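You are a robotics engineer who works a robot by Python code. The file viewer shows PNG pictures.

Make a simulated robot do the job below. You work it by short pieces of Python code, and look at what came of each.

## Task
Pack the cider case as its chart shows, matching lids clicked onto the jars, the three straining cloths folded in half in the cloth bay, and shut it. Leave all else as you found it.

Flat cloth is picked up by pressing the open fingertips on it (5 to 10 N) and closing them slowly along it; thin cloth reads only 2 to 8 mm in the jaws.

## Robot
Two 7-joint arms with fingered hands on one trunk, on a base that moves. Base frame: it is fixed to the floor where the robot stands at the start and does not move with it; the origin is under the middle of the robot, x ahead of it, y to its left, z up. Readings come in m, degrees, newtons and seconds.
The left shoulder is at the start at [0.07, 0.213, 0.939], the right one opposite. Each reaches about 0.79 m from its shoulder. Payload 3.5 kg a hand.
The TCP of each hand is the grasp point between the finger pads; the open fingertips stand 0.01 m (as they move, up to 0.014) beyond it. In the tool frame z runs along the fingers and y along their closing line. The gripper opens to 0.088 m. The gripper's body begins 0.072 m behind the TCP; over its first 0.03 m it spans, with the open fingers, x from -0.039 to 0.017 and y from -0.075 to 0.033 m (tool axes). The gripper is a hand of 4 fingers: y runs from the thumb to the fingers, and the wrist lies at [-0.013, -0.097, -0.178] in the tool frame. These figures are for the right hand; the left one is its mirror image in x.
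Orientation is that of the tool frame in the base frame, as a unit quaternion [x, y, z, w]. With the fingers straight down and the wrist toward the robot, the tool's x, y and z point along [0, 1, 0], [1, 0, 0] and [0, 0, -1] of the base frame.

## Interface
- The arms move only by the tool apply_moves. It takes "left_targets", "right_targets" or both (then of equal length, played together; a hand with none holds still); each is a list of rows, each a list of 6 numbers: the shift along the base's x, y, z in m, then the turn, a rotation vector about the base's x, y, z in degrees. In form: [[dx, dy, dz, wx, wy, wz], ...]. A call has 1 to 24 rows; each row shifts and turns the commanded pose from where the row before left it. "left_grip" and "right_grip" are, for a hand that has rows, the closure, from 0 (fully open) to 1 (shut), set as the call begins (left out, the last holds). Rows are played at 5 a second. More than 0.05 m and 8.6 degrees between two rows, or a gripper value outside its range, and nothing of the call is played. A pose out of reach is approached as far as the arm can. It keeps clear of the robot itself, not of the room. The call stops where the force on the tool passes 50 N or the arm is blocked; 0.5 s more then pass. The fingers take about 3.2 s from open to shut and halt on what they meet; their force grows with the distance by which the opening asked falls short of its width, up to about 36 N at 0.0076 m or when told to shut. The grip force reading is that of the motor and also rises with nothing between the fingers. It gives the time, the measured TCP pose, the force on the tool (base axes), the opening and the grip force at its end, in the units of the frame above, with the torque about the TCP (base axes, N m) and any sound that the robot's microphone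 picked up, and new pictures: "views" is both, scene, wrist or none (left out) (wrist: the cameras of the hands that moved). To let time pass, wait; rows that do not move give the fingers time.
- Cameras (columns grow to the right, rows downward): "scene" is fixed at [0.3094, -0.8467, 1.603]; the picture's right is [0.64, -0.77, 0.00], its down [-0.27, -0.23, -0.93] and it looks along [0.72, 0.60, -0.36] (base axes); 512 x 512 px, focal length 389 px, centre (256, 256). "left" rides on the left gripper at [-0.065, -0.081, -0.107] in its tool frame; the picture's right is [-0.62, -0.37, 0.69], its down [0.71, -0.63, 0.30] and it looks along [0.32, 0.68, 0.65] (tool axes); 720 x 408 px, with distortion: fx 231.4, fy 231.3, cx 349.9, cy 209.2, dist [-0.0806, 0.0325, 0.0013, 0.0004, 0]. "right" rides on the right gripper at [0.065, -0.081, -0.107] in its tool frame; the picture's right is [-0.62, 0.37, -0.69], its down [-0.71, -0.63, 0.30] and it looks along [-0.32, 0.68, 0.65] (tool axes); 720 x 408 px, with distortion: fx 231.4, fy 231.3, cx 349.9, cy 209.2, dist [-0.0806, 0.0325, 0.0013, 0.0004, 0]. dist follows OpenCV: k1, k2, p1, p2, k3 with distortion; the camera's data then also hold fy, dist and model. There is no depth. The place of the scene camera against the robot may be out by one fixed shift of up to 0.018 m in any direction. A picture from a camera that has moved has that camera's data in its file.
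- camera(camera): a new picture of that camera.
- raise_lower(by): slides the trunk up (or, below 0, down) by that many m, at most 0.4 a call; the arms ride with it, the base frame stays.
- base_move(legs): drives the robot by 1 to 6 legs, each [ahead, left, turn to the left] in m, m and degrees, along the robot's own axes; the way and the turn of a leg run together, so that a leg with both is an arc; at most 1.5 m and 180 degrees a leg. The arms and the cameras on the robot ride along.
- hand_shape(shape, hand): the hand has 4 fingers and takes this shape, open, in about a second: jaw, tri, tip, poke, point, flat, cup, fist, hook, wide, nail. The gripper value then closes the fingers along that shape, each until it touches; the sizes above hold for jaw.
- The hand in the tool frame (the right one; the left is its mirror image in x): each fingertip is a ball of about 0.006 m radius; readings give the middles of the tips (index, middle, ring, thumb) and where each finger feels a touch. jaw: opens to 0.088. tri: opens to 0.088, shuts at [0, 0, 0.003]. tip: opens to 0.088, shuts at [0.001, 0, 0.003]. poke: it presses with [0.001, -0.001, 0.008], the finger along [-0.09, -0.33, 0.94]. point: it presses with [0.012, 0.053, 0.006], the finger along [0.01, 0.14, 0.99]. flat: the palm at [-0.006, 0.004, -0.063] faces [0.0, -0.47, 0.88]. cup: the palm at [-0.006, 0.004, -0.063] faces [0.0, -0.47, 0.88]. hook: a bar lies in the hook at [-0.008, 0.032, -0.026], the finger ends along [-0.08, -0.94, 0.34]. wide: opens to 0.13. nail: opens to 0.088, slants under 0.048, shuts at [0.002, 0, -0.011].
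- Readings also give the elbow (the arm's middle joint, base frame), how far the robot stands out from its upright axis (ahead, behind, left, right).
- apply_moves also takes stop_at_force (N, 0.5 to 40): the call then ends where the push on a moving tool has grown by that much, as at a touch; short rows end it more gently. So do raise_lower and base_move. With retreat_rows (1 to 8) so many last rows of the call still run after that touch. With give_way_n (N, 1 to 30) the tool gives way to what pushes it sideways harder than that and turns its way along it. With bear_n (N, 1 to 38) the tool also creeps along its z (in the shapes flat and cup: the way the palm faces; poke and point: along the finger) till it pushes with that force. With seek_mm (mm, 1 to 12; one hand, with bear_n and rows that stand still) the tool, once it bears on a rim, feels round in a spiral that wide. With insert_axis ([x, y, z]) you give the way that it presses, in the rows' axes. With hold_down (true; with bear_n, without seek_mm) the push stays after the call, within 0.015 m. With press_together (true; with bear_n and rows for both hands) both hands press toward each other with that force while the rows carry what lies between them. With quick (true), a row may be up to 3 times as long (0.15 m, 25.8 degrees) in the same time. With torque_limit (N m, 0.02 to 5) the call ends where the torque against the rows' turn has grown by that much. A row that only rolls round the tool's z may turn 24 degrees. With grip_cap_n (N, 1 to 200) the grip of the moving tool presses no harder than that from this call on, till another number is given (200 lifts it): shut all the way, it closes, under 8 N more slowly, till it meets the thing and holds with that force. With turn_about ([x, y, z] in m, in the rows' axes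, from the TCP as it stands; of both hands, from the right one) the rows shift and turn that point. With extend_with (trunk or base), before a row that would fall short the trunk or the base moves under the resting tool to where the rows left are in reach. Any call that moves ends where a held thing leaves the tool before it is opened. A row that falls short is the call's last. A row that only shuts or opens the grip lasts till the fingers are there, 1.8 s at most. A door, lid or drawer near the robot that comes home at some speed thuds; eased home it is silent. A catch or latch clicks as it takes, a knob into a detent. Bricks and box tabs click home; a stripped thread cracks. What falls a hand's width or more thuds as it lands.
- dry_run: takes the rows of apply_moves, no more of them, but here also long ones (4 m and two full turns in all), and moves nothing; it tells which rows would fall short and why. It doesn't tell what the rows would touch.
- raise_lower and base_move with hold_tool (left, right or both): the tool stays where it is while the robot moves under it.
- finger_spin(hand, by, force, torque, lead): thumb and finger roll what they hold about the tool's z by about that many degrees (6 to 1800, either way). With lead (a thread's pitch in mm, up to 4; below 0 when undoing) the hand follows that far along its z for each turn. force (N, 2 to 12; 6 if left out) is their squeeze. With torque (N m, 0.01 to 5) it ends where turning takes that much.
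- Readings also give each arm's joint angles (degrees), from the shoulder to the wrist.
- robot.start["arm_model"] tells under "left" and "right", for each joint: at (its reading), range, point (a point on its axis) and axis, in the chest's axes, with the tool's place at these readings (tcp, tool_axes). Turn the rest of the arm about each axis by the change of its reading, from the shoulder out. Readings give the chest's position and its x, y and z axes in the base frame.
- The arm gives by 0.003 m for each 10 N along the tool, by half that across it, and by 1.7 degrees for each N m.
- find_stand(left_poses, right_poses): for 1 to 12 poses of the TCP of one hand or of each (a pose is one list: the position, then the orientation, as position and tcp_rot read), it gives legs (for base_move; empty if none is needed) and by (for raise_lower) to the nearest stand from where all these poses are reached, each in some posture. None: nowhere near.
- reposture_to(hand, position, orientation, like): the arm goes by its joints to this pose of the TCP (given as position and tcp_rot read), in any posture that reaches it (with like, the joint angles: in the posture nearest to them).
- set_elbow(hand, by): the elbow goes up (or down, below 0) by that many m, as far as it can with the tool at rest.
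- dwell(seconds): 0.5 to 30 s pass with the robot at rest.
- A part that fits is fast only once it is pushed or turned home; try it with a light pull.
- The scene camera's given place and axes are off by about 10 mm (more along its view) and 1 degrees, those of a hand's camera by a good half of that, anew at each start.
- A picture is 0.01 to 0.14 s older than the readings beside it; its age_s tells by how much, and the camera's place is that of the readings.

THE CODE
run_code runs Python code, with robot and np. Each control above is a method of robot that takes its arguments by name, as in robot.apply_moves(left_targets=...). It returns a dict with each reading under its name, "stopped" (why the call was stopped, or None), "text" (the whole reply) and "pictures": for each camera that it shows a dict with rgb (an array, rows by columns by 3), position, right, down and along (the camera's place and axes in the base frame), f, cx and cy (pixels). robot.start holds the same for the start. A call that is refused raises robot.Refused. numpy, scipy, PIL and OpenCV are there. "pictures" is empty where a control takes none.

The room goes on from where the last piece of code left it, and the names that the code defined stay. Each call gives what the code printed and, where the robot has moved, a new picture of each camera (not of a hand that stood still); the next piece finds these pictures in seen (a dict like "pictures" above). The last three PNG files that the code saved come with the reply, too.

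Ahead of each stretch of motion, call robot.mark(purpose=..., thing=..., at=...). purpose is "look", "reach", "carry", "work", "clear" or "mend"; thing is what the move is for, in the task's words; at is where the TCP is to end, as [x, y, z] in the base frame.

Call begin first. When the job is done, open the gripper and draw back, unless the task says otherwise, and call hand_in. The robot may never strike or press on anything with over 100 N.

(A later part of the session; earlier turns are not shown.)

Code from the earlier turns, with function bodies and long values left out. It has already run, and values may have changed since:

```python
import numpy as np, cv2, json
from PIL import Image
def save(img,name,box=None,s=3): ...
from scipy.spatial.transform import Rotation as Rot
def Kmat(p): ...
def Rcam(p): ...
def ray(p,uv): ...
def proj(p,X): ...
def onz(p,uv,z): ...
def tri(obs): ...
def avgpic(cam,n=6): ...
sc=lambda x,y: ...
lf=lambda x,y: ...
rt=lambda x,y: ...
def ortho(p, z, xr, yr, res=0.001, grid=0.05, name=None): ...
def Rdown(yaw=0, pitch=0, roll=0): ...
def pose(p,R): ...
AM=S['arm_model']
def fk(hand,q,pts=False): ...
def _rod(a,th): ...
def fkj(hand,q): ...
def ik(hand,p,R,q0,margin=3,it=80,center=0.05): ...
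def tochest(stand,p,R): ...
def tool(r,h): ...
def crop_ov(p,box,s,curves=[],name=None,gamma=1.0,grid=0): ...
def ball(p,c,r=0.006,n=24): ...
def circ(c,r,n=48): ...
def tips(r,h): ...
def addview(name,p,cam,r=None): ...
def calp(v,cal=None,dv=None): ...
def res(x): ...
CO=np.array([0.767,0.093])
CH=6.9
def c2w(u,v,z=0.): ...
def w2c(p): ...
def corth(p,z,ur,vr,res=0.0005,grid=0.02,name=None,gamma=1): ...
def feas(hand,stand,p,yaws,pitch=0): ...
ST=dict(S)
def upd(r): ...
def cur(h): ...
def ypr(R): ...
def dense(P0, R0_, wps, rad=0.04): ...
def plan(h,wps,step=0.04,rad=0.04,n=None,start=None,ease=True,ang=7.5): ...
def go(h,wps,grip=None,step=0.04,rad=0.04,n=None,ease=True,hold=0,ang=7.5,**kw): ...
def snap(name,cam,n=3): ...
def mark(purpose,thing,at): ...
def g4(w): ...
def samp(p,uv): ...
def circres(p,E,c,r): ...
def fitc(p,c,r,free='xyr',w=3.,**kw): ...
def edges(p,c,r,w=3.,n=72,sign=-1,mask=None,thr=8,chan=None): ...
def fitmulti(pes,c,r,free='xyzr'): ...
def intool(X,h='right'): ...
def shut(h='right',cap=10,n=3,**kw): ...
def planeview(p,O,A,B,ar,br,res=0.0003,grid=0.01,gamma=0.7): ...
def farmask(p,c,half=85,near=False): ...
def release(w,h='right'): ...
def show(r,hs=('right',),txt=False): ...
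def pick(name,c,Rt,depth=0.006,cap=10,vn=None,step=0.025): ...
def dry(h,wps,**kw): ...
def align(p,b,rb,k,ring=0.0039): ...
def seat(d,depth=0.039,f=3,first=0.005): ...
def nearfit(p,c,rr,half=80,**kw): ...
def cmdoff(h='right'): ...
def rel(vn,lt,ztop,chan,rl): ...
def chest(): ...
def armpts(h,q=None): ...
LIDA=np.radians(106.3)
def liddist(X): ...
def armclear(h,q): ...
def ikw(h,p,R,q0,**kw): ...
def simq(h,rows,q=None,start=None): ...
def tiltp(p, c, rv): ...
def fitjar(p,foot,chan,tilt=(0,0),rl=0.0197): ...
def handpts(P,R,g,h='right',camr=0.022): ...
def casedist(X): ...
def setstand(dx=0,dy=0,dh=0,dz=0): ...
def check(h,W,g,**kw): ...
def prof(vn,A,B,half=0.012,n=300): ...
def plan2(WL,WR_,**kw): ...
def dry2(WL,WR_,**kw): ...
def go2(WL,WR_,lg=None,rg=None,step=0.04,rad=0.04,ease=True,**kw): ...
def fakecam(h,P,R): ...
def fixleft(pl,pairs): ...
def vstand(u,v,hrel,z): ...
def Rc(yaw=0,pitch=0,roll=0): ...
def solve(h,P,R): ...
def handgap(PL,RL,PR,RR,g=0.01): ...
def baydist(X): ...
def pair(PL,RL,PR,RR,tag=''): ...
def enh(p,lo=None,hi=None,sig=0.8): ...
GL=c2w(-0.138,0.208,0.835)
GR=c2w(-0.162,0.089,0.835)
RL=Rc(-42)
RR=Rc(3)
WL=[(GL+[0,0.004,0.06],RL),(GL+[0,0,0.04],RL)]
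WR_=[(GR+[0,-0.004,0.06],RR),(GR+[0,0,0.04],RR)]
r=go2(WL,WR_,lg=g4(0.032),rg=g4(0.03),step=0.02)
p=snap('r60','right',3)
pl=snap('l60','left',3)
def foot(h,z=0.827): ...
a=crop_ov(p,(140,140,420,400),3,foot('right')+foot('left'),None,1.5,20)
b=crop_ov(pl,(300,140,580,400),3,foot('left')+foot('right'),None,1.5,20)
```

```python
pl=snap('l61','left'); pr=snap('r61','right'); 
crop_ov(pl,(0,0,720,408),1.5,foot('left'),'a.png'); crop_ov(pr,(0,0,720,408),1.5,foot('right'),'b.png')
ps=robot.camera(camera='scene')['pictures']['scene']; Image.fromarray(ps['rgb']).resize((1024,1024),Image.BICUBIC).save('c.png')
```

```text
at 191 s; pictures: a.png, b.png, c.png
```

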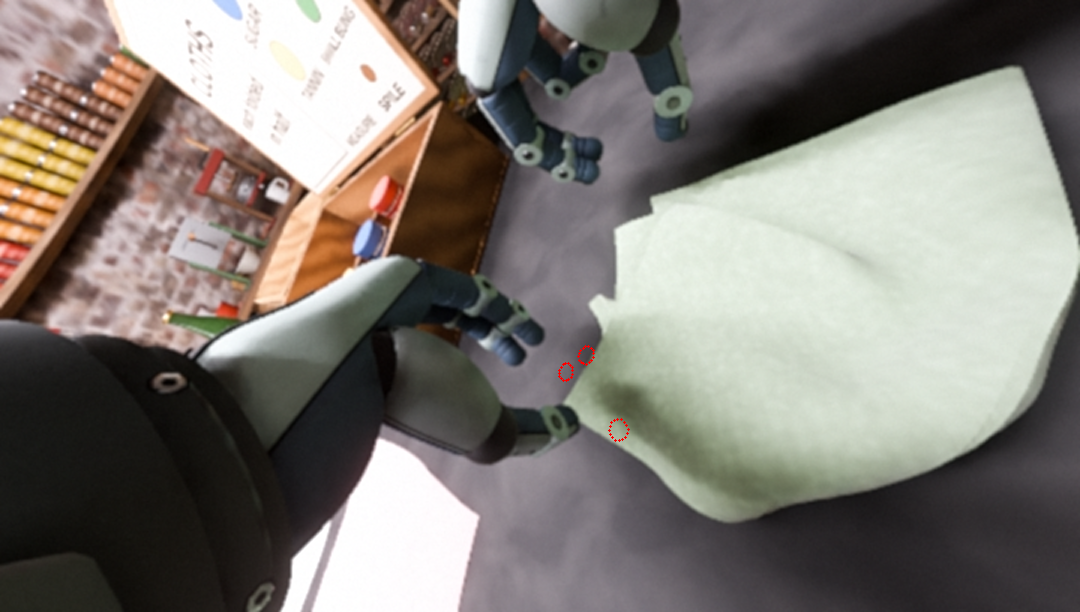

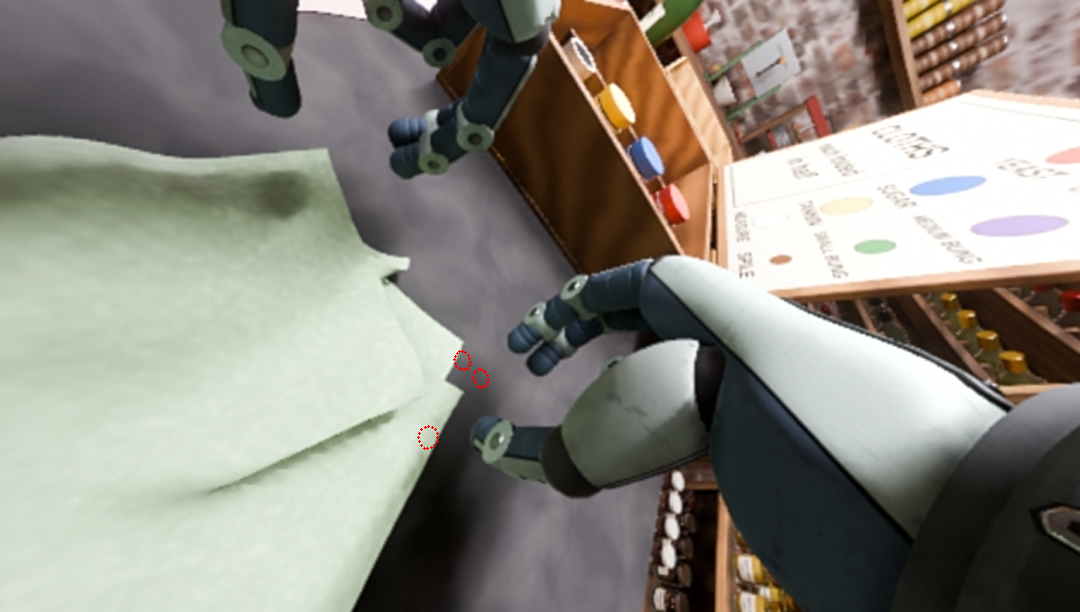

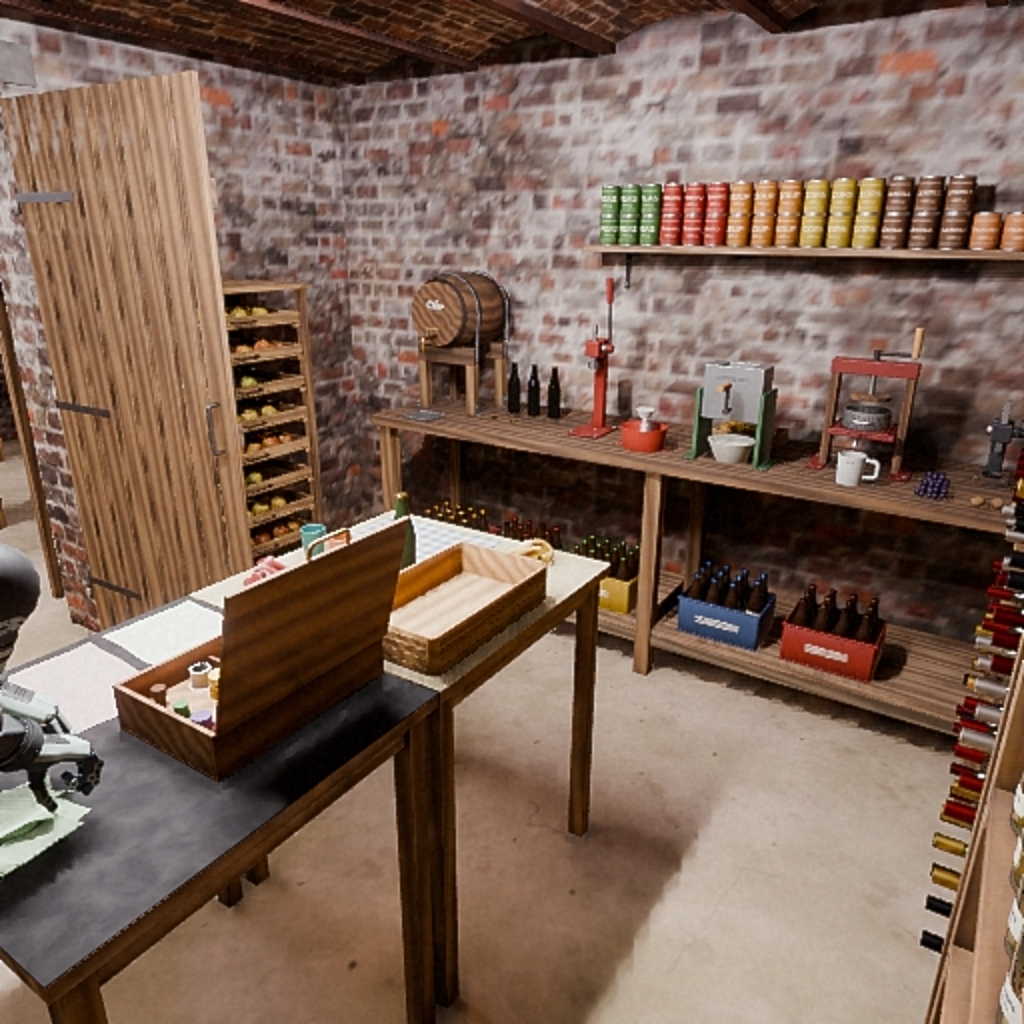

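```python
GL=c2w(-0.138,0.208,0.835); GR=c2w(-0.162,0.0872,0.835); RL=Rc(-42); RR=Rc(3)
mark('mend','green straining cloth',GR)
gg=g4(0.032)
r=go2([(GL+[0,0,0.004],RL)],[(GR+[0,0,0.004],RR)],lg=gg,rg=gg,step=0.016); show(r,('left','right'))
r=upd(robot.apply_moves(left_targets=[[0.]*6]*5,right_targets=[[0.]*6]*5,left_grip=gg,right_grip=gg,bear_n=6)); show(r,('left','right'))
pl=snap('l62','left'); pr=snap('r62','right')
crop_ov(pl,(240,120,520,380),3,[],'a.png'); crop_ov(pr,(200,120,480,380),3,[],'b.png')
```

```text
t 192.5 stopped: None | {}
  left [0.6052 0.2829 0.8392] ypr [-35.4   0.3  -0.2] F [0.6, -0.7, 0.1] M [0.08, 0.05, 0.01] gap 0.0315 gf 0.1 q [100.0, 12.5, 47.5, 103.8, 21.1, 25.6, -49.7] {}
  right [0.5971 0.1602 0.8394] ypr [ 9.7  0.1 -0.2] F [0.0, 0.0, 0.4] M [0.0, 0.03, 0.02] gap 0.033 gf 0.0 q [104.9, 25.5, 40.7, 121.1, 40.2, 45.2, -10.3] {}
t 194.0 stopped: None | {}
  left [0.6054 0.2821 0.8328] ypr [-35.4   0.3  -0.2] F [0.6, -0.1, 5.3] M [0.11, 0.15, 0.0] gap 0.0325 gf 0.1 q [99.0, 12.0, 47.0, 102.6, 20.3, 25.5, -50.3] {'left_mean force': [0.64, -0.16, 3.36]}
  right [0.5967 0.161  0.8322] ypr [ 9.7  0.1 -0.2] F [-0.3, 0.0, 8.4] M [-0.03, 0.23, 0.0] gap 0.0328 gf 0.0 q [103.7, 25.2, 40.2, 119.9, 38.7, 45.5, -11.5] {'right_mean force': [-0.13, -0.04, 2.58]}
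at 194 s; pictures: scene, right, left, a.png, b.png
```

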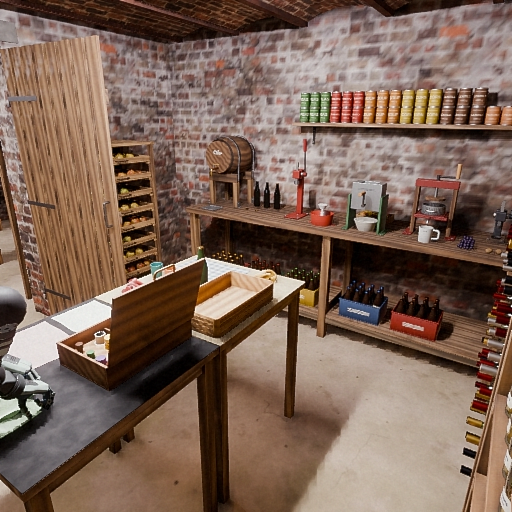

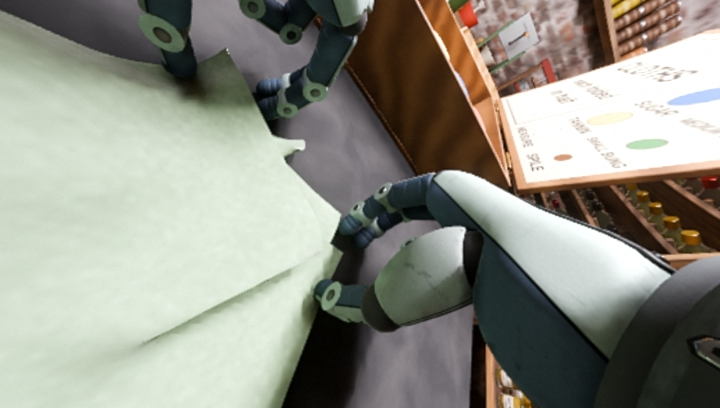

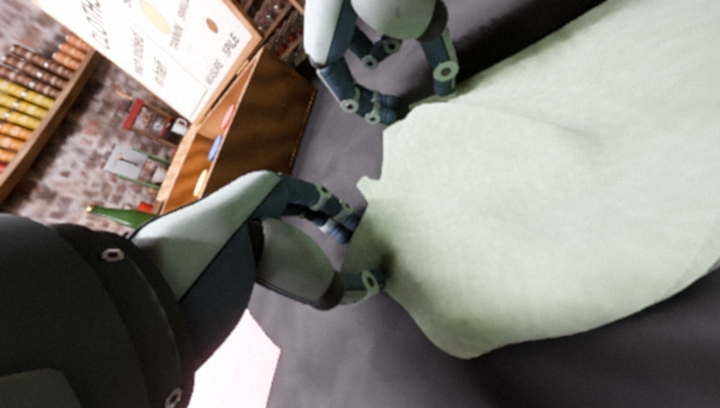

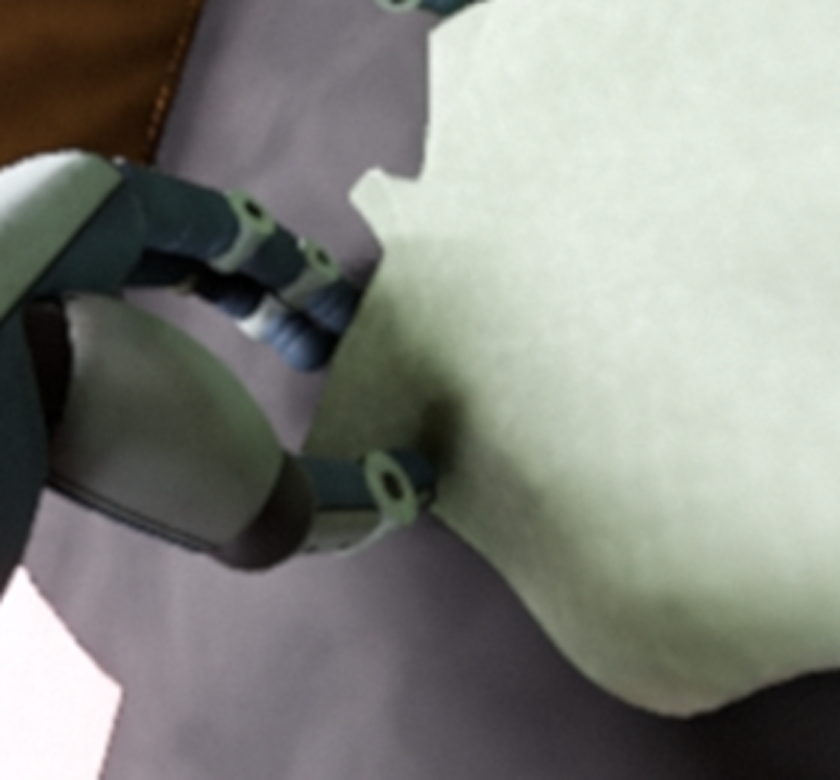

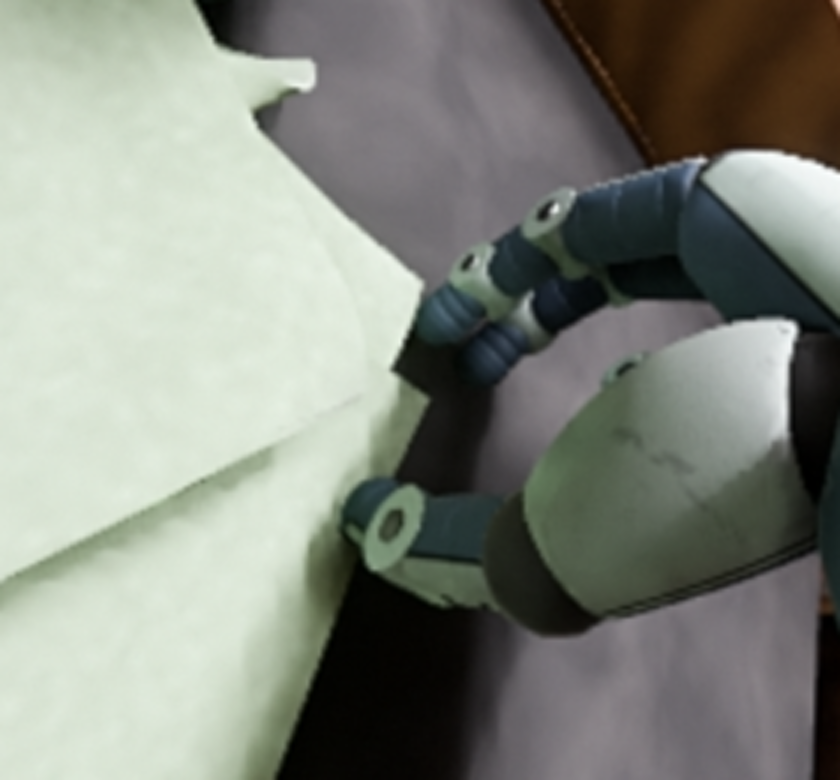

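```python
r=upd(robot.apply_moves(left_targets=[[0.]*6]*10,right_targets=[[0.]*6]*10,left_grip=1.0,right_grip=1.0,bear_n=6,grip_cap_n=25)); show(r,('left','right'))
pl=snap('l63','left'); pr=snap('r63','right')
crop_ov(pl,(240,120,520,380),3,[],'a.png'); crop_ov(pr,(200,120,480,380),3,[],'b.png')
```

```text
t 198.4 stopped: None | {}
  left [0.6044 0.2836 0.832 ] ypr [-35.4   0.3  -0. ] F [-0.7, 2.0, 4.7] M [0.11, 0.11, -0.02] gap 0.0 gf 25.5 q [99.0, 12.0, 46.8, 102.8, 20.2, 25.7, -50.3] {'left_mean force': [-1.47, 2.02, 5.92]}
  right [0.5965 0.1611 0.833 ] ypr [ 9.7  0.2 -0.3] F [-1.4, -0.2, 6.2] M [0.01, 0.02, 0.0] gap 0.0 gf 25.2 q [103.8, 25.1, 40.1, 120.0, 38.7, 45.6, -11.4] {'right_mean force': [-0.96, -0.16, 6.08]}
at 198 s; pictures: scene, right, left, a.png, b.png
```

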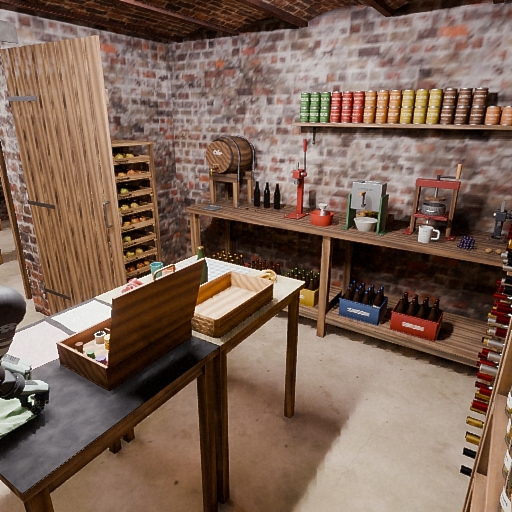

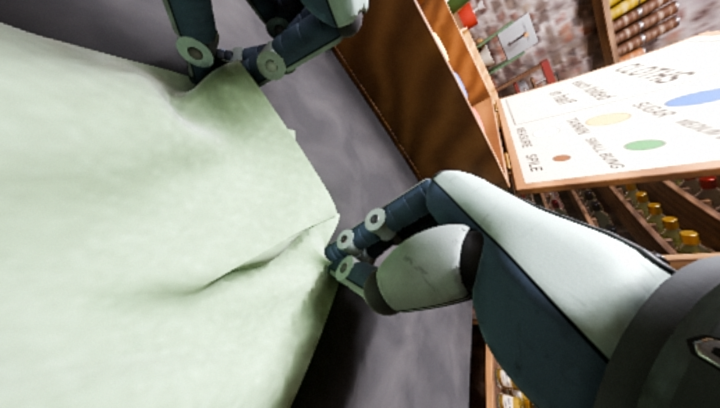

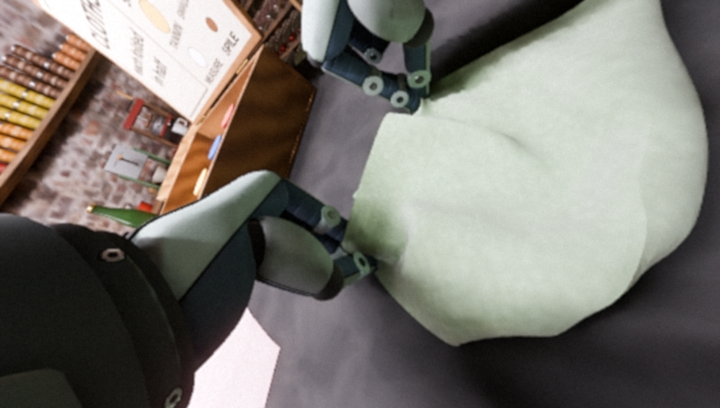

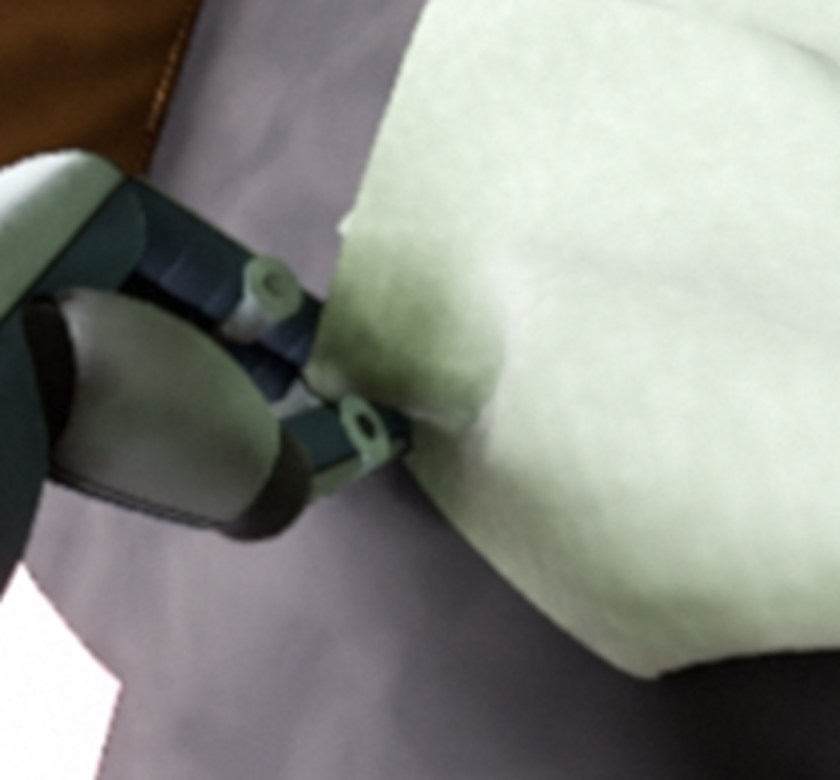

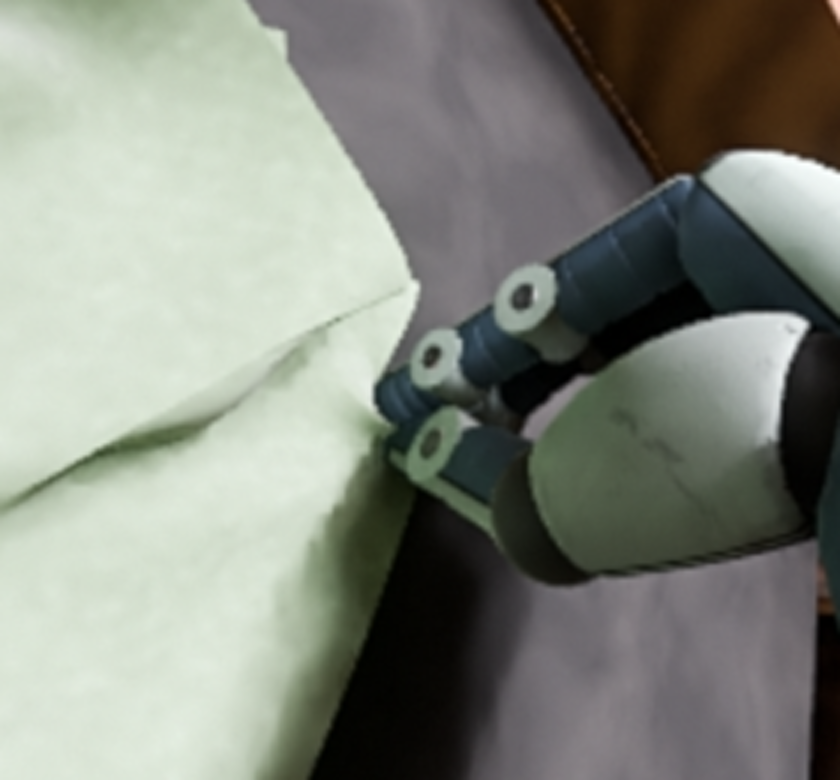

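```python
PL1=c2w(-0.146,0.212,0.875); PR1=c2w(-0.160,0.083,0.875)
mark('mend','green straining cloth',PR1)
r=go2([(PL1,RL)],[(PR1,RR)],step=0.014); show(r,('left','right'))
pl=snap('l64','left'); pr=snap('r64','right')
crop_ov(pl,(200,20,720,408),2,[],'a.png'); crop_ov(pr,(0,20,520,408),2,[],'b.png')
```

```text
t 199.8 stopped: None | {}
  left [0.5969 0.2844 0.8728] ypr [-34.8   0.1  -0.1] F [0.4, -0.5, -0.2] M [0.06, 0.03, 0.0] gap 0.0 gf 24.6 q [105.6, 13.6, 49.1, 109.3, 25.2, 25.1, -44.6] {}
  right [0.5978 0.1555 0.8729] ypr [ 9.7 -0.2  0.3] F [-0.3, 0.0, 0.1] M [0.01, -0.03, 0.0] gap 0.0 gf 25.0 q [111.3, 27.7, 41.3, 125.0, 42.8, 41.0, -8.4] {}
at 200 s; pictures: scene, right, left, a.png, b.png
```

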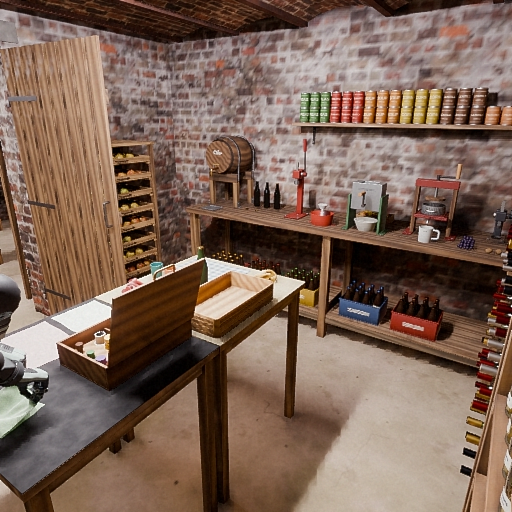

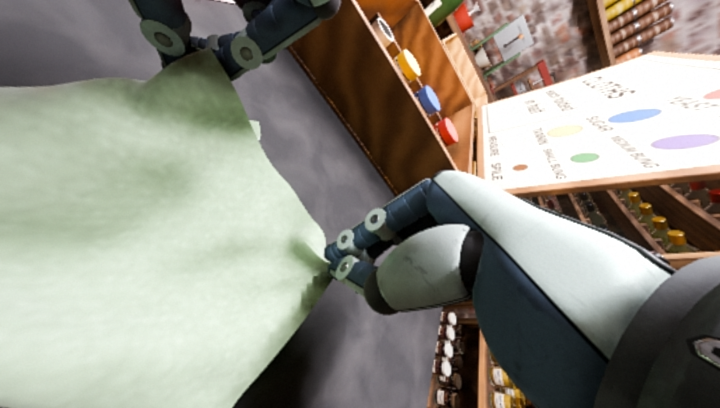

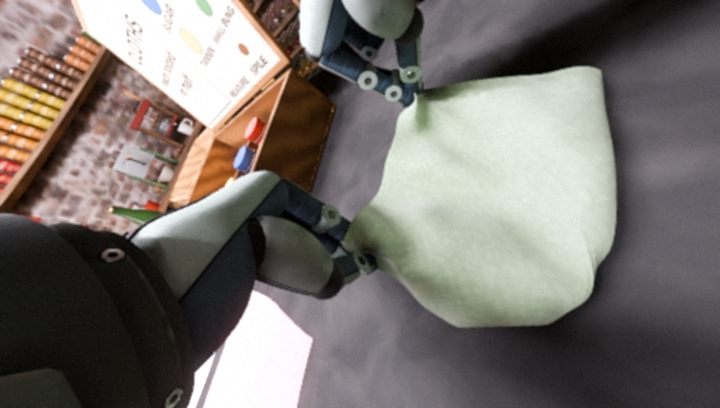

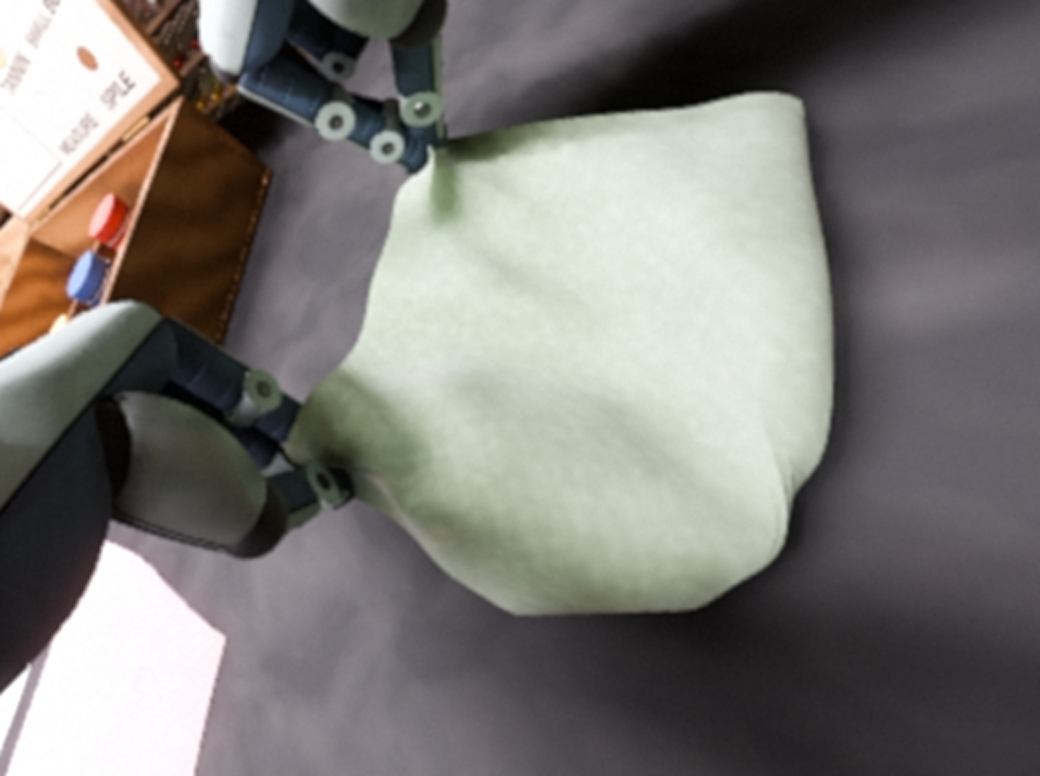

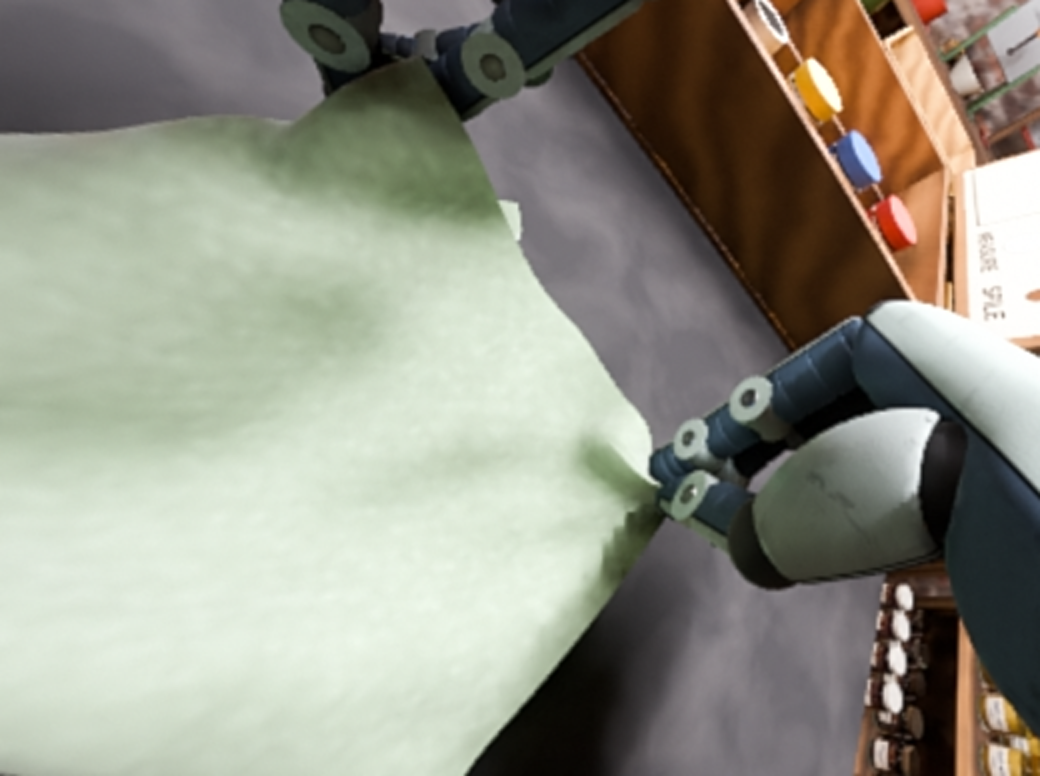

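```python
def w2cv(X):
    X=np.atleast_2d(X); a=np.radians(CH); d=X[:,:2]-CO
    return np.c_[d[:,0]*np.cos(a)+d[:,1]*np.sin(a),-d[:,0]*np.sin(a)+d[:,1]*np.cos(a),X[:,2]]
def liddist(X):
    U=w2cv(X); d=np.array([np.cos(LIDA),np.sin(LIDA)]); n=np.array([d[1],-d[0]]); e=np.c_[U[:,1]+0.001,U[:,2]-0.908]
    s_=e@d; t_=e@n; z=0*s_
    return np.sqrt(np.maximum.reduce([z,-U[:,0],U[:,0]-0.37])**2+np.maximum.reduce([z,-s_,s_-0.255])**2+np.maximum.reduce([z,t_,-t_-0.009])**2)
BOXES=[((0,0.37),(0,0.009),0.905),((0,0.37),(0.237,0.246),0.905),((0.362,0.37),(0,0.246),0.905),((0.171,0.177),(0,0.246),0.881),((0.11,0.152),(0.02,0.226),0.896),((0,0.009),(0,0.246),0.905)]
def baydist(X):
    U=w2cv(X); z=0*U[:,0]
    return np.min([np.sqrt(np.maximum.reduce([z,b[0][0]-U[:,0],U[:,0]-b[0][1]])**2+np.maximum.reduce([z,b[1][0]-U[:,1],U[:,1]-b[1][1]])**2+np.maximum(z,U[:,2]-b[2])**2) for b in BOXES],axis=0)
def evalpath(KL,KR,q0=None,n=4,verbose=True):
    # KL,KR: lists of (P,R); continuation IK from first pose
    out=[]; qs={}
    for h,K in (('left',KL),('right',KR)):
        qs[h]=np.array(q0[h] if q0 else ST[h+'_joint angles'],float)
        qs[h]=ikw(h,K[0][0],K[0][1],qs[h],it=30)[0]
    for i in range(len(KL)):
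        for t in ([1.0] if i==0 else np.linspace(0,1,n+1)[1:]):
            row=[]; PR_={}
            for h,K in (('left',KL),('right',KR)):
                a=K[max(i-1,0)]; b=K[i]; P_=a[0]+(b[0]-a[0])*t
                R_=(Rot.from_rotvec(Rot.from_matrix(b[1]@a[1].T).as_rotvec()*t).as_matrix())@a[1]
                q,ep,er,js=ikw(h,P_,R_,qs[h],it=10); qs[h]=q; X,rr=handpts(P_,R_,0.01,h); rg=np.array(AM[h]['range'])
                row+=[ep+er*0.002,np.minimum(q-rg[:,0],rg[:,1]-q).min(),armclear(h,q).min(),(liddist(X)-rr).min(),(baydist(X)-rr).min()]; PR_[h]=(P_,R_)
            row.append(handgap(*PR_['left'],*PR_['right'])); out.append(row)
        if verbose: print(i,np.round(qs['left']).astype(int).tolist(),np.round(qs['right']).astype(int).tolist(),np.round(out[-1],3).tolist())
    o=np.array(out); return np.r_[o[:,0].max(),o[:,1:5].min(0),o[:,5].max(),o[:,6:].min(0)]
def Kset(keys,D,vc=0.123):
    KL=[(c2w(k[0],vc+D/2,k[1]),Rc(*k[2])) for k in keys]; KR=[(c2w(k[0],vc-D/2,k[1]),Rc(*k[3])) for k in keys]; return KL,KR
np.set_printoptions(suppress=True,linewidth=200)
ST_save=dict(ST)
for st in [(-0.40,0.238,-1.5,1.2),(-0.40,0.238,-1.5,1.14),(-0.40,0.238,-12,1.14),(-0.42,0.238,-12,1.2)]:
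    vstand(*st); print(st)
    keys=[(0.04,1.19,(-35,40,0),(0,40,0)),(0.195,1.17,(-35,40,0),(0,40,0)),(0.20,1.11,(-35,38,0),(0,38,0)),(0.335,0.98,(-35,30,0),(-5,30,0)),(0.205,0.875,(-35,15,0),(-8,15,0))]
    print(np.round(evalpath(*Kset(keys,0.17)),3))
ST.update(ST_save)
```

```text
(-0.4, 0.238, -1.5, 1.2)
0 [144, 29, 64, 139, 36, 43, -17] [136, 52, 81, 144, 84, 34, 0] [0.0, 4.96, 0.386, 0.264, 0.27, 0.037, 0.5, 0.166, 0.106, 0.27, 0.084]
1 [124, 30, 59, 107, 11, 29, -53] [113, 52, 81, 117, 49, 49, -43] [0.0, 37.082, 0.376, 0.258, 0.25, 0.0, 26.53, 0.126, 0.083, 0.25, 0.084]
2 [117, 28, 56, 106, 5, 31, -58] [107, 53, 76, 117, 35, 53, -51] [0.0, 38.291, 0.359, 0.241, 0.19, 0.0, 26.913, 0.097, 0.057, 0.191, 0.083]
3 [93, 8, 52, 51, -2, 3, -61] [91, 29, 70, 70, 18, 37, -60] [0.0, 31.176, 0.322, 0.203, 0.064, 0.0, 51.765, 0.02, 0.036, 0.066, 0.07]
4 [95, 13, 49, 81, 8, 20, -58] [84, 38, 72, 93, 33, 48, -47] [0.0, 36.153, 0.286, 0.175, -0.002, 0.0, 50.873, 0.014, 0.004, -0.004, 0.058]
[ 0.     4.96   0.286  0.175 -0.002  0.037  0.5    0.012  0.004 -0.004  0.058]
(-0.4, 0.238, -1.5, 1.14)
0 [151, 32, 68, 134, 40, 30, -16] [148, 52, 81, 144, 84, 24, 0] [0.0, 9.752, 0.386, 0.264, 0.27, 0.011, 0.5, 0.169, 0.106, 0.27, 0.084]
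1 [131, 29, 62, 104, 18, 22, -47] [127, 48, 76, 114, 55, 40, -36] [0.0, 39.336, 0.376, 0.258, 0.25, 0.0, 29.326, 0.126, 0.083, 0.25, 0.084]
2 [125, 28, 59, 105, 13, 26, -51] [120, 49, 73, 115, 47, 45, -39] [0.0, 39.272, 0.359, 0.241, 0.19, 0.0, 28.645, 0.101, 0.057, 0.191, 0.083]
3 [101, 10, 54, 56, 3, 2, -59] [101, 28, 66, 73, 27, 34, -52] [0.0, 33.017, 0.322, 0.203, 0.064, 0.0, 51.434, 0.019, 0.036, 0.066, 0.07]
4 [103, 15, 51, 87, 14, 18, -53] [96, 38, 68, 98, 45, 44, -34] [0.0, 38.107, 0.286, 0.175, -0.002, 0.0, 38.998, 0.018, 0.004, -0.004, 0.058]
[ 0.     9.752  0.286  0.175 -0.002  0.011  0.5    0.013  0.004 -0.004  0.058]
(-0.4, 0.238, -12, 1.14)
0 [160, 40, 63, 142, 48, 28, -8] [159, 38, 61, 138, 57, 30, -2] [0.0, 1.663, 0.386, 0.264, 0.27, 0.0, 5.733, 0.168, 0.106, 0.27, 0.084]
1 [137, 43, 57, 114, 24, 25, -46] [137, 28, 57, 105, 36, 32, -29] [0.0, 30.353, 0.376, 0.258, 0.25, 0.0, 33.363, 0.126, 0.083, 0.25, 0.084]
2 [131, 43, 54, 115, 18, 30, -51] [131, 27, 54, 106, 31, 37, -31] [0.0, 29.095, 0.359, 0.241, 0.19, 0.0, 37.873, 0.101, 0.057, 0.191, 0.083]
3 [107, 28, 50, 73, 3, 10, -60] [104, 5, 50, 56, 22, 21, -38] [0.0, 51.127, 0.322, 0.203, 0.064, 0.0, 27.565, 0.06, 0.036, 0.066, 0.07]
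4 [107, 31, 47, 99, 14, 25, -53] [105, 15, 52, 87, 36, 32, -25] [0.0, 45.415, 0.286, 0.175, -0.002, 0.0, 37.725, 0.05, 0.004, -0.004, 0.058]
[ 0.     1.663  0.286  0.175 -0.002  0.     5.733  0.05   0.004 -0.004  0.058]
(-0.42, 0.238, -12, 1.2)
0 [146, 41, 61, 144, 45, 42, -16] [148, 34, 56, 139, 55, 44, -2] [0.002, 0.5, 0.386, 0.264, 0.27, 0.0, 4.925, 0.168, 0.106, 0.27, 0.084]
1 [125, 45, 58, 112, 16, 30, -57] [128, 27, 55, 103, 28, 39, -35] [0.0, 31.75, 0.376, 0.258, 0.25, 0.0, 40.743, 0.126, 0.083, 0.25, 0.084]
2 [118, 44, 55, 111, 7, 33, -63] [122, 25, 51, 102, 21, 43, -37] [0.0, 32.814, 0.359, 0.241, 0.19, 0.0, 41.819, 0.101, 0.057, 0.191, 0.083]
3 [95, 25, 53, 62, -2, 7, -64] [92, -1, 49, 39, 16, 17, -42] [0.0, 47.727, 0.322, 0.203, 0.064, 0.0, 21.794, 0.078, 0.036, 0.066, 0.07]
4 [95, 29, 49, 88, 8, 23, -61] [95, 11, 51, 75, 28, 32, -32] [0.0, 51.643, 0.286, 0.175, -0.002, 0.0, 34.404, 0.056, 0.004, -0.004, 0.058]
[ 0.002  0.5    0.286  0.175 -0.002  0.     4.925  0.056  0.004 -0.004  0.058]
at 200 s; pictures: none, as the robot has not moved
```

```python
vstand(-0.415,0.238,-14,1.196)
for rl,rr_ in [((-35,15,0),(-15,15,-12)),((-35,15,8),(-15,15,-12)),((-40,15,10),(-10,15,-12)),((-30,15,10),(-20,15,-15)),((-45,15,12),(-15,15,-15))]:
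    keys=[(0.10,1.19,(-35,40,0),(-5,40,0)),(0.195,1.17,(-35,40,0),(-5,40,0)),(0.335,0.98,(rl[0],30,rl[2]),(rr_[0],30,rr_[2])),(0.205,0.875,rl,rr_)]
    print(rl,rr_,np.round(evalpath(*Kset(keys,0.17),verbose=False),3))
ST.update(ST_save)
def rebase(P,R,frm,to):
    # pose riding with the robot from stand frm to stand to; stands (u,v,hrel)
    Rz=Rot.from_euler('z',to[2]-frm[2],degrees=True).as_matrix()
    return c2w(to[0],to[1],0)+Rz@(P-c2w(frm[0],frm[1],0)),Rz@R
def stand():
    x,y,h=ST['robot x, y, heading']; u,v,_=w2c([x,y,0]); return (u,v,h-CH)
def leg(to):
    x,y,h=ST['robot x, y, heading']; d=c2w(to[0],to[1],0)[:2]-[x,y]; t=CH+to[2]-h; tr=np.radians(t)
    a=np.radians(h+t/2); k=1 if abs(tr)<1e-6 else (tr/2)/np.sin(tr/2)
    return [float(k*(d[0]*np.cos(a)+d[1]*np.sin(a))),float(k*(-d[0]*np.sin(a)+d[1]*np.cos(a))),float(t)]
SB=(-0.415,0.238,-14)
KL,KR=Kset([(0.10,1.19,(-35,40,0),(-5,40,0))],0.175,0.135)
AL=rebase(*KL[0],SB,stand()); AR=rebase(*KR[0],SB,stand()); print(stand(),w2c(AL[0]),w2c(AR[0]),leg(SB))
WL=[(c2w(-0.17,0.232,1.0),Rc(-35,15)),(c2w(-0.15,0.25,1.11),Rc(-28,30)),AL]; WR=[(c2w(-0.165,0.062,1.0),Rc(3,15)),(c2w(-0.14,0.078,1.11),Rc(5,30)),AR]
print(dry2(WL,WR,step=0.035)); print(np.round(evalpath([cur('left')]+WL,[cur('right')]+WR),3))
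```

```text
(-35, 15, 0) (-15, 15, -12) [ 0.     9.325  0.286  0.175 -0.002  0.011  8.322  0.063  0.007  0.001  0.04 ]
(-35, 15, 8) (-15, 15, -12) [0.    9.325 0.271 0.172 0.001 0.011 8.322 0.063 0.007 0.001 0.032]
(-40, 15, 10) (-10, 15, -12) [ 0.     9.325  0.274  0.17  -0.001  0.001  5.267  0.09   0.01   0.002  0.039]
(-30, 15, 10) (-20, 15, -15) [0.    9.325 0.26  0.172 0.004 0.019 8.437 0.07  0.007 0.001 0.02 ]
(-45, 15, 12) (-15, 15, -15) [ 0.     9.325  0.278  0.168 -0.002  0.016  9.647  0.059  0.009  0.002  0.036]
(np.float64(-0.6057068388471589), np.float64(0.23456659048931455), -1.5) [-0.0996  0.3309  1.19  ] [-0.0617  0.16    1.19  ] [0.1888762585654545, 0.02917687178089066, -12.5]
12 right hand would fall short: row 6 (row 6: joint 4 at its end (1 is at the shoulder); short by 0.023 m and 3.0 degrees; another posture of the arm reaches the last pose; with extend_with the robot looks for a place from which the rows are in reach)
left fingertips at the last pose, as now bent (base frame): [[0.627, 0.403, 1.187], [0.624, 0.421, 1.185], [0.598, 0.442, 1.23], [0.622, 0.411, 1.182]]
right fingertips at the last pose, as now bent (base frame): [[0.685, 0.252, 1.187], [0.685, 0.236, 1.186], [0.655, 0.215, 1.229], [0.683, 0.244, 1.185]]
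False
0 [105, 14, 49, 109, 25, 25, -45] [111, 28, 41, 124, 42, 41, -9] [0.0, 35.346, 0.336, 0.209, 0.092, 0.0, 19.65, 0.241, 0.126, 0.112, 0.029]
1 [123, 24, 54, 133, 33, 39, -29] [132, 33, 43, 143, 55, 46, 5] [0.0, 11.078, 0.42, 0.27, 0.176, 0.0, 1.046, 0.279, 0.145, 0.172, 0.076]
2 [137, 30, 58, 140, 41, 43, -15] [128, 42, 72, 144, 78, 43, 5] [0.0, 4.458, 0.462, 0.313, 0.243, 0.008, 0.5, 0.287, 0.162, 0.238, 0.077]
3 [142, 52, 57, 136, 33, 38, -37] [127, 29, 77, 123, 71, 47, -6] [0.0, 7.98, 0.524, 0.394, 0.301, 0.0, 13.197, 0.297, 0.223, 0.277, 0.078]
[0.    4.458 0.336 0.209 0.092 0.008 0.5   0.241 0.126 0.112 0.029]
at 200 s; pictures: scene
```

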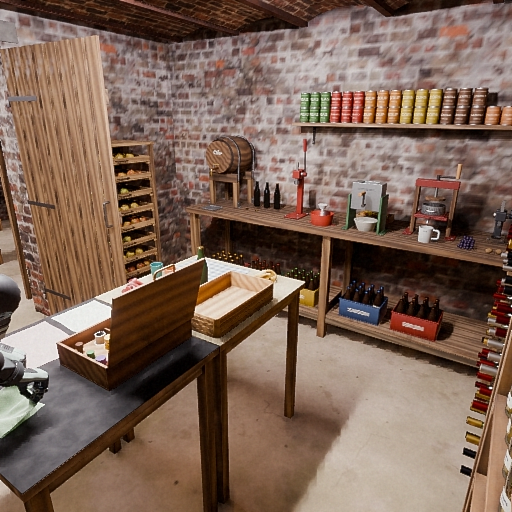

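```python
WL=[(c2w(-0.15,0.245,1.0),Rc(-35,12)),(c2w(-0.12,0.275,1.11),Rc(-28,28)),AL]; WR=[(c2w(-0.13,0.078,1.0),Rc(3,12)),(c2w(-0.09,0.103,1.11),Rc(5,28)),AR]
ok=dry2(WL,WR,step=0.03); print(ok)
if ok:
    mark('carry','green straining cloth',AR[0])
    r=go2(WL,WR,step=0.03); show(r,('left','right'))
    pl=snap('l65','left'); pr=snap('r65','right')
    ps=snap('s65','scene'); crop_ov(ps,(0,200,200,450),4,[],'a.png')
```

```text
True
t 203.1 stopped: None | {}
  left [0.6295 0.4107 1.1897] ypr [-15.6  40.    0.2] F [-0.2, -0.3, 0.7] M [0.01, 0.09, -0.07] gap 0.0 gf 25.1 q [143.1, 51.5, 56.4, 136.2, 33.6, 37.9, -36.6] {}
  right [0.6873 0.2456 1.1894] ypr [14.5 40.1 -0.3] F [-1.1, 1.2, 0.4] M [0.02, 0.02, 0.0] gap 0.0 gf 24.4 q [143.6, 21.7, 56.8, 125.0, 55.5, 42.6, 1.6] {}
at 205 s; pictures: scene, right, left, a.png
```

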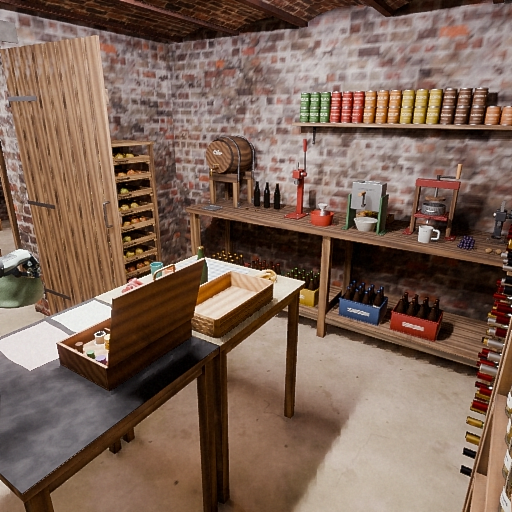

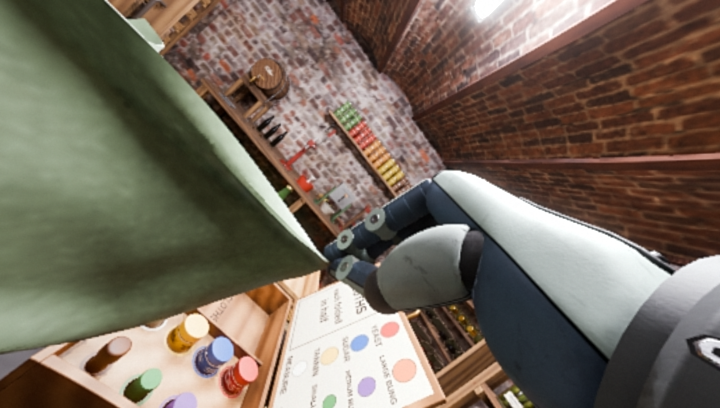

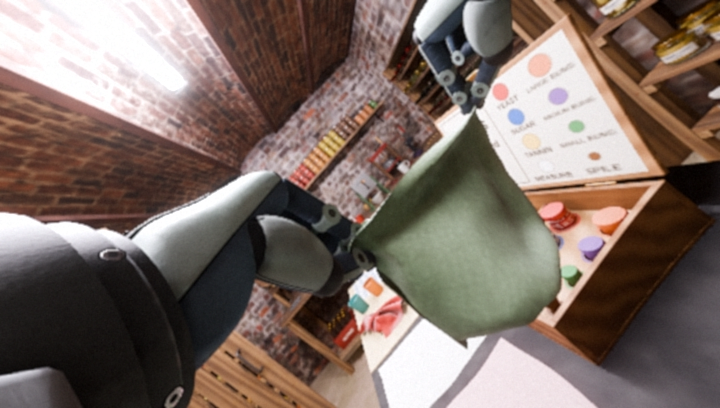

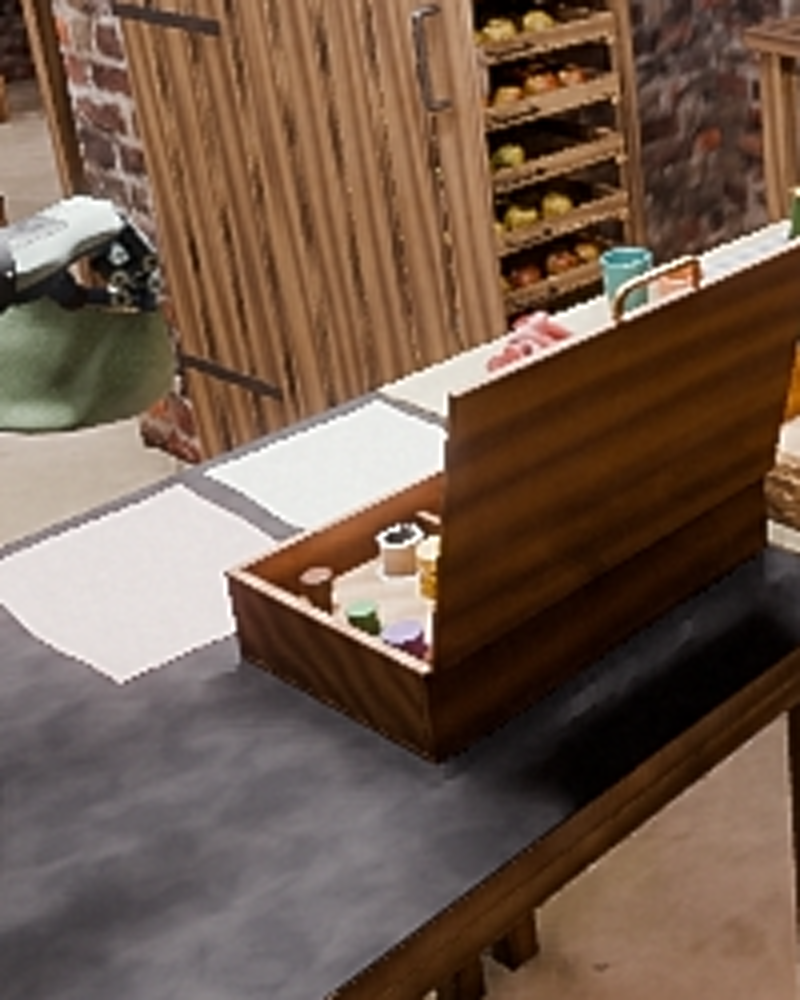

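```python
PL,_=cur('left'); PR,_=cur('right')
def vline(P,L=0.28,n=15): return np.array([P-[0,0,t] for t in np.linspace(0,L,n)])
cv_=[(vline(PL),(255,0,0)),(vline(PR),(0,0,255))]
crop_ov(pl,(320,60,620,380),3,cv_,'a.png',gamma=0.7,grid=20); crop_ov(pr,(0,0,400,408),2.5,cv_,'b.png',gamma=0.6,grid=20); crop_ov(ps,(0,230,90,350),8,cv_,'c.png',gamma=0.7,grid=10)
```

```text
at 205 s; pictures: a.png, b.png, c.png
```

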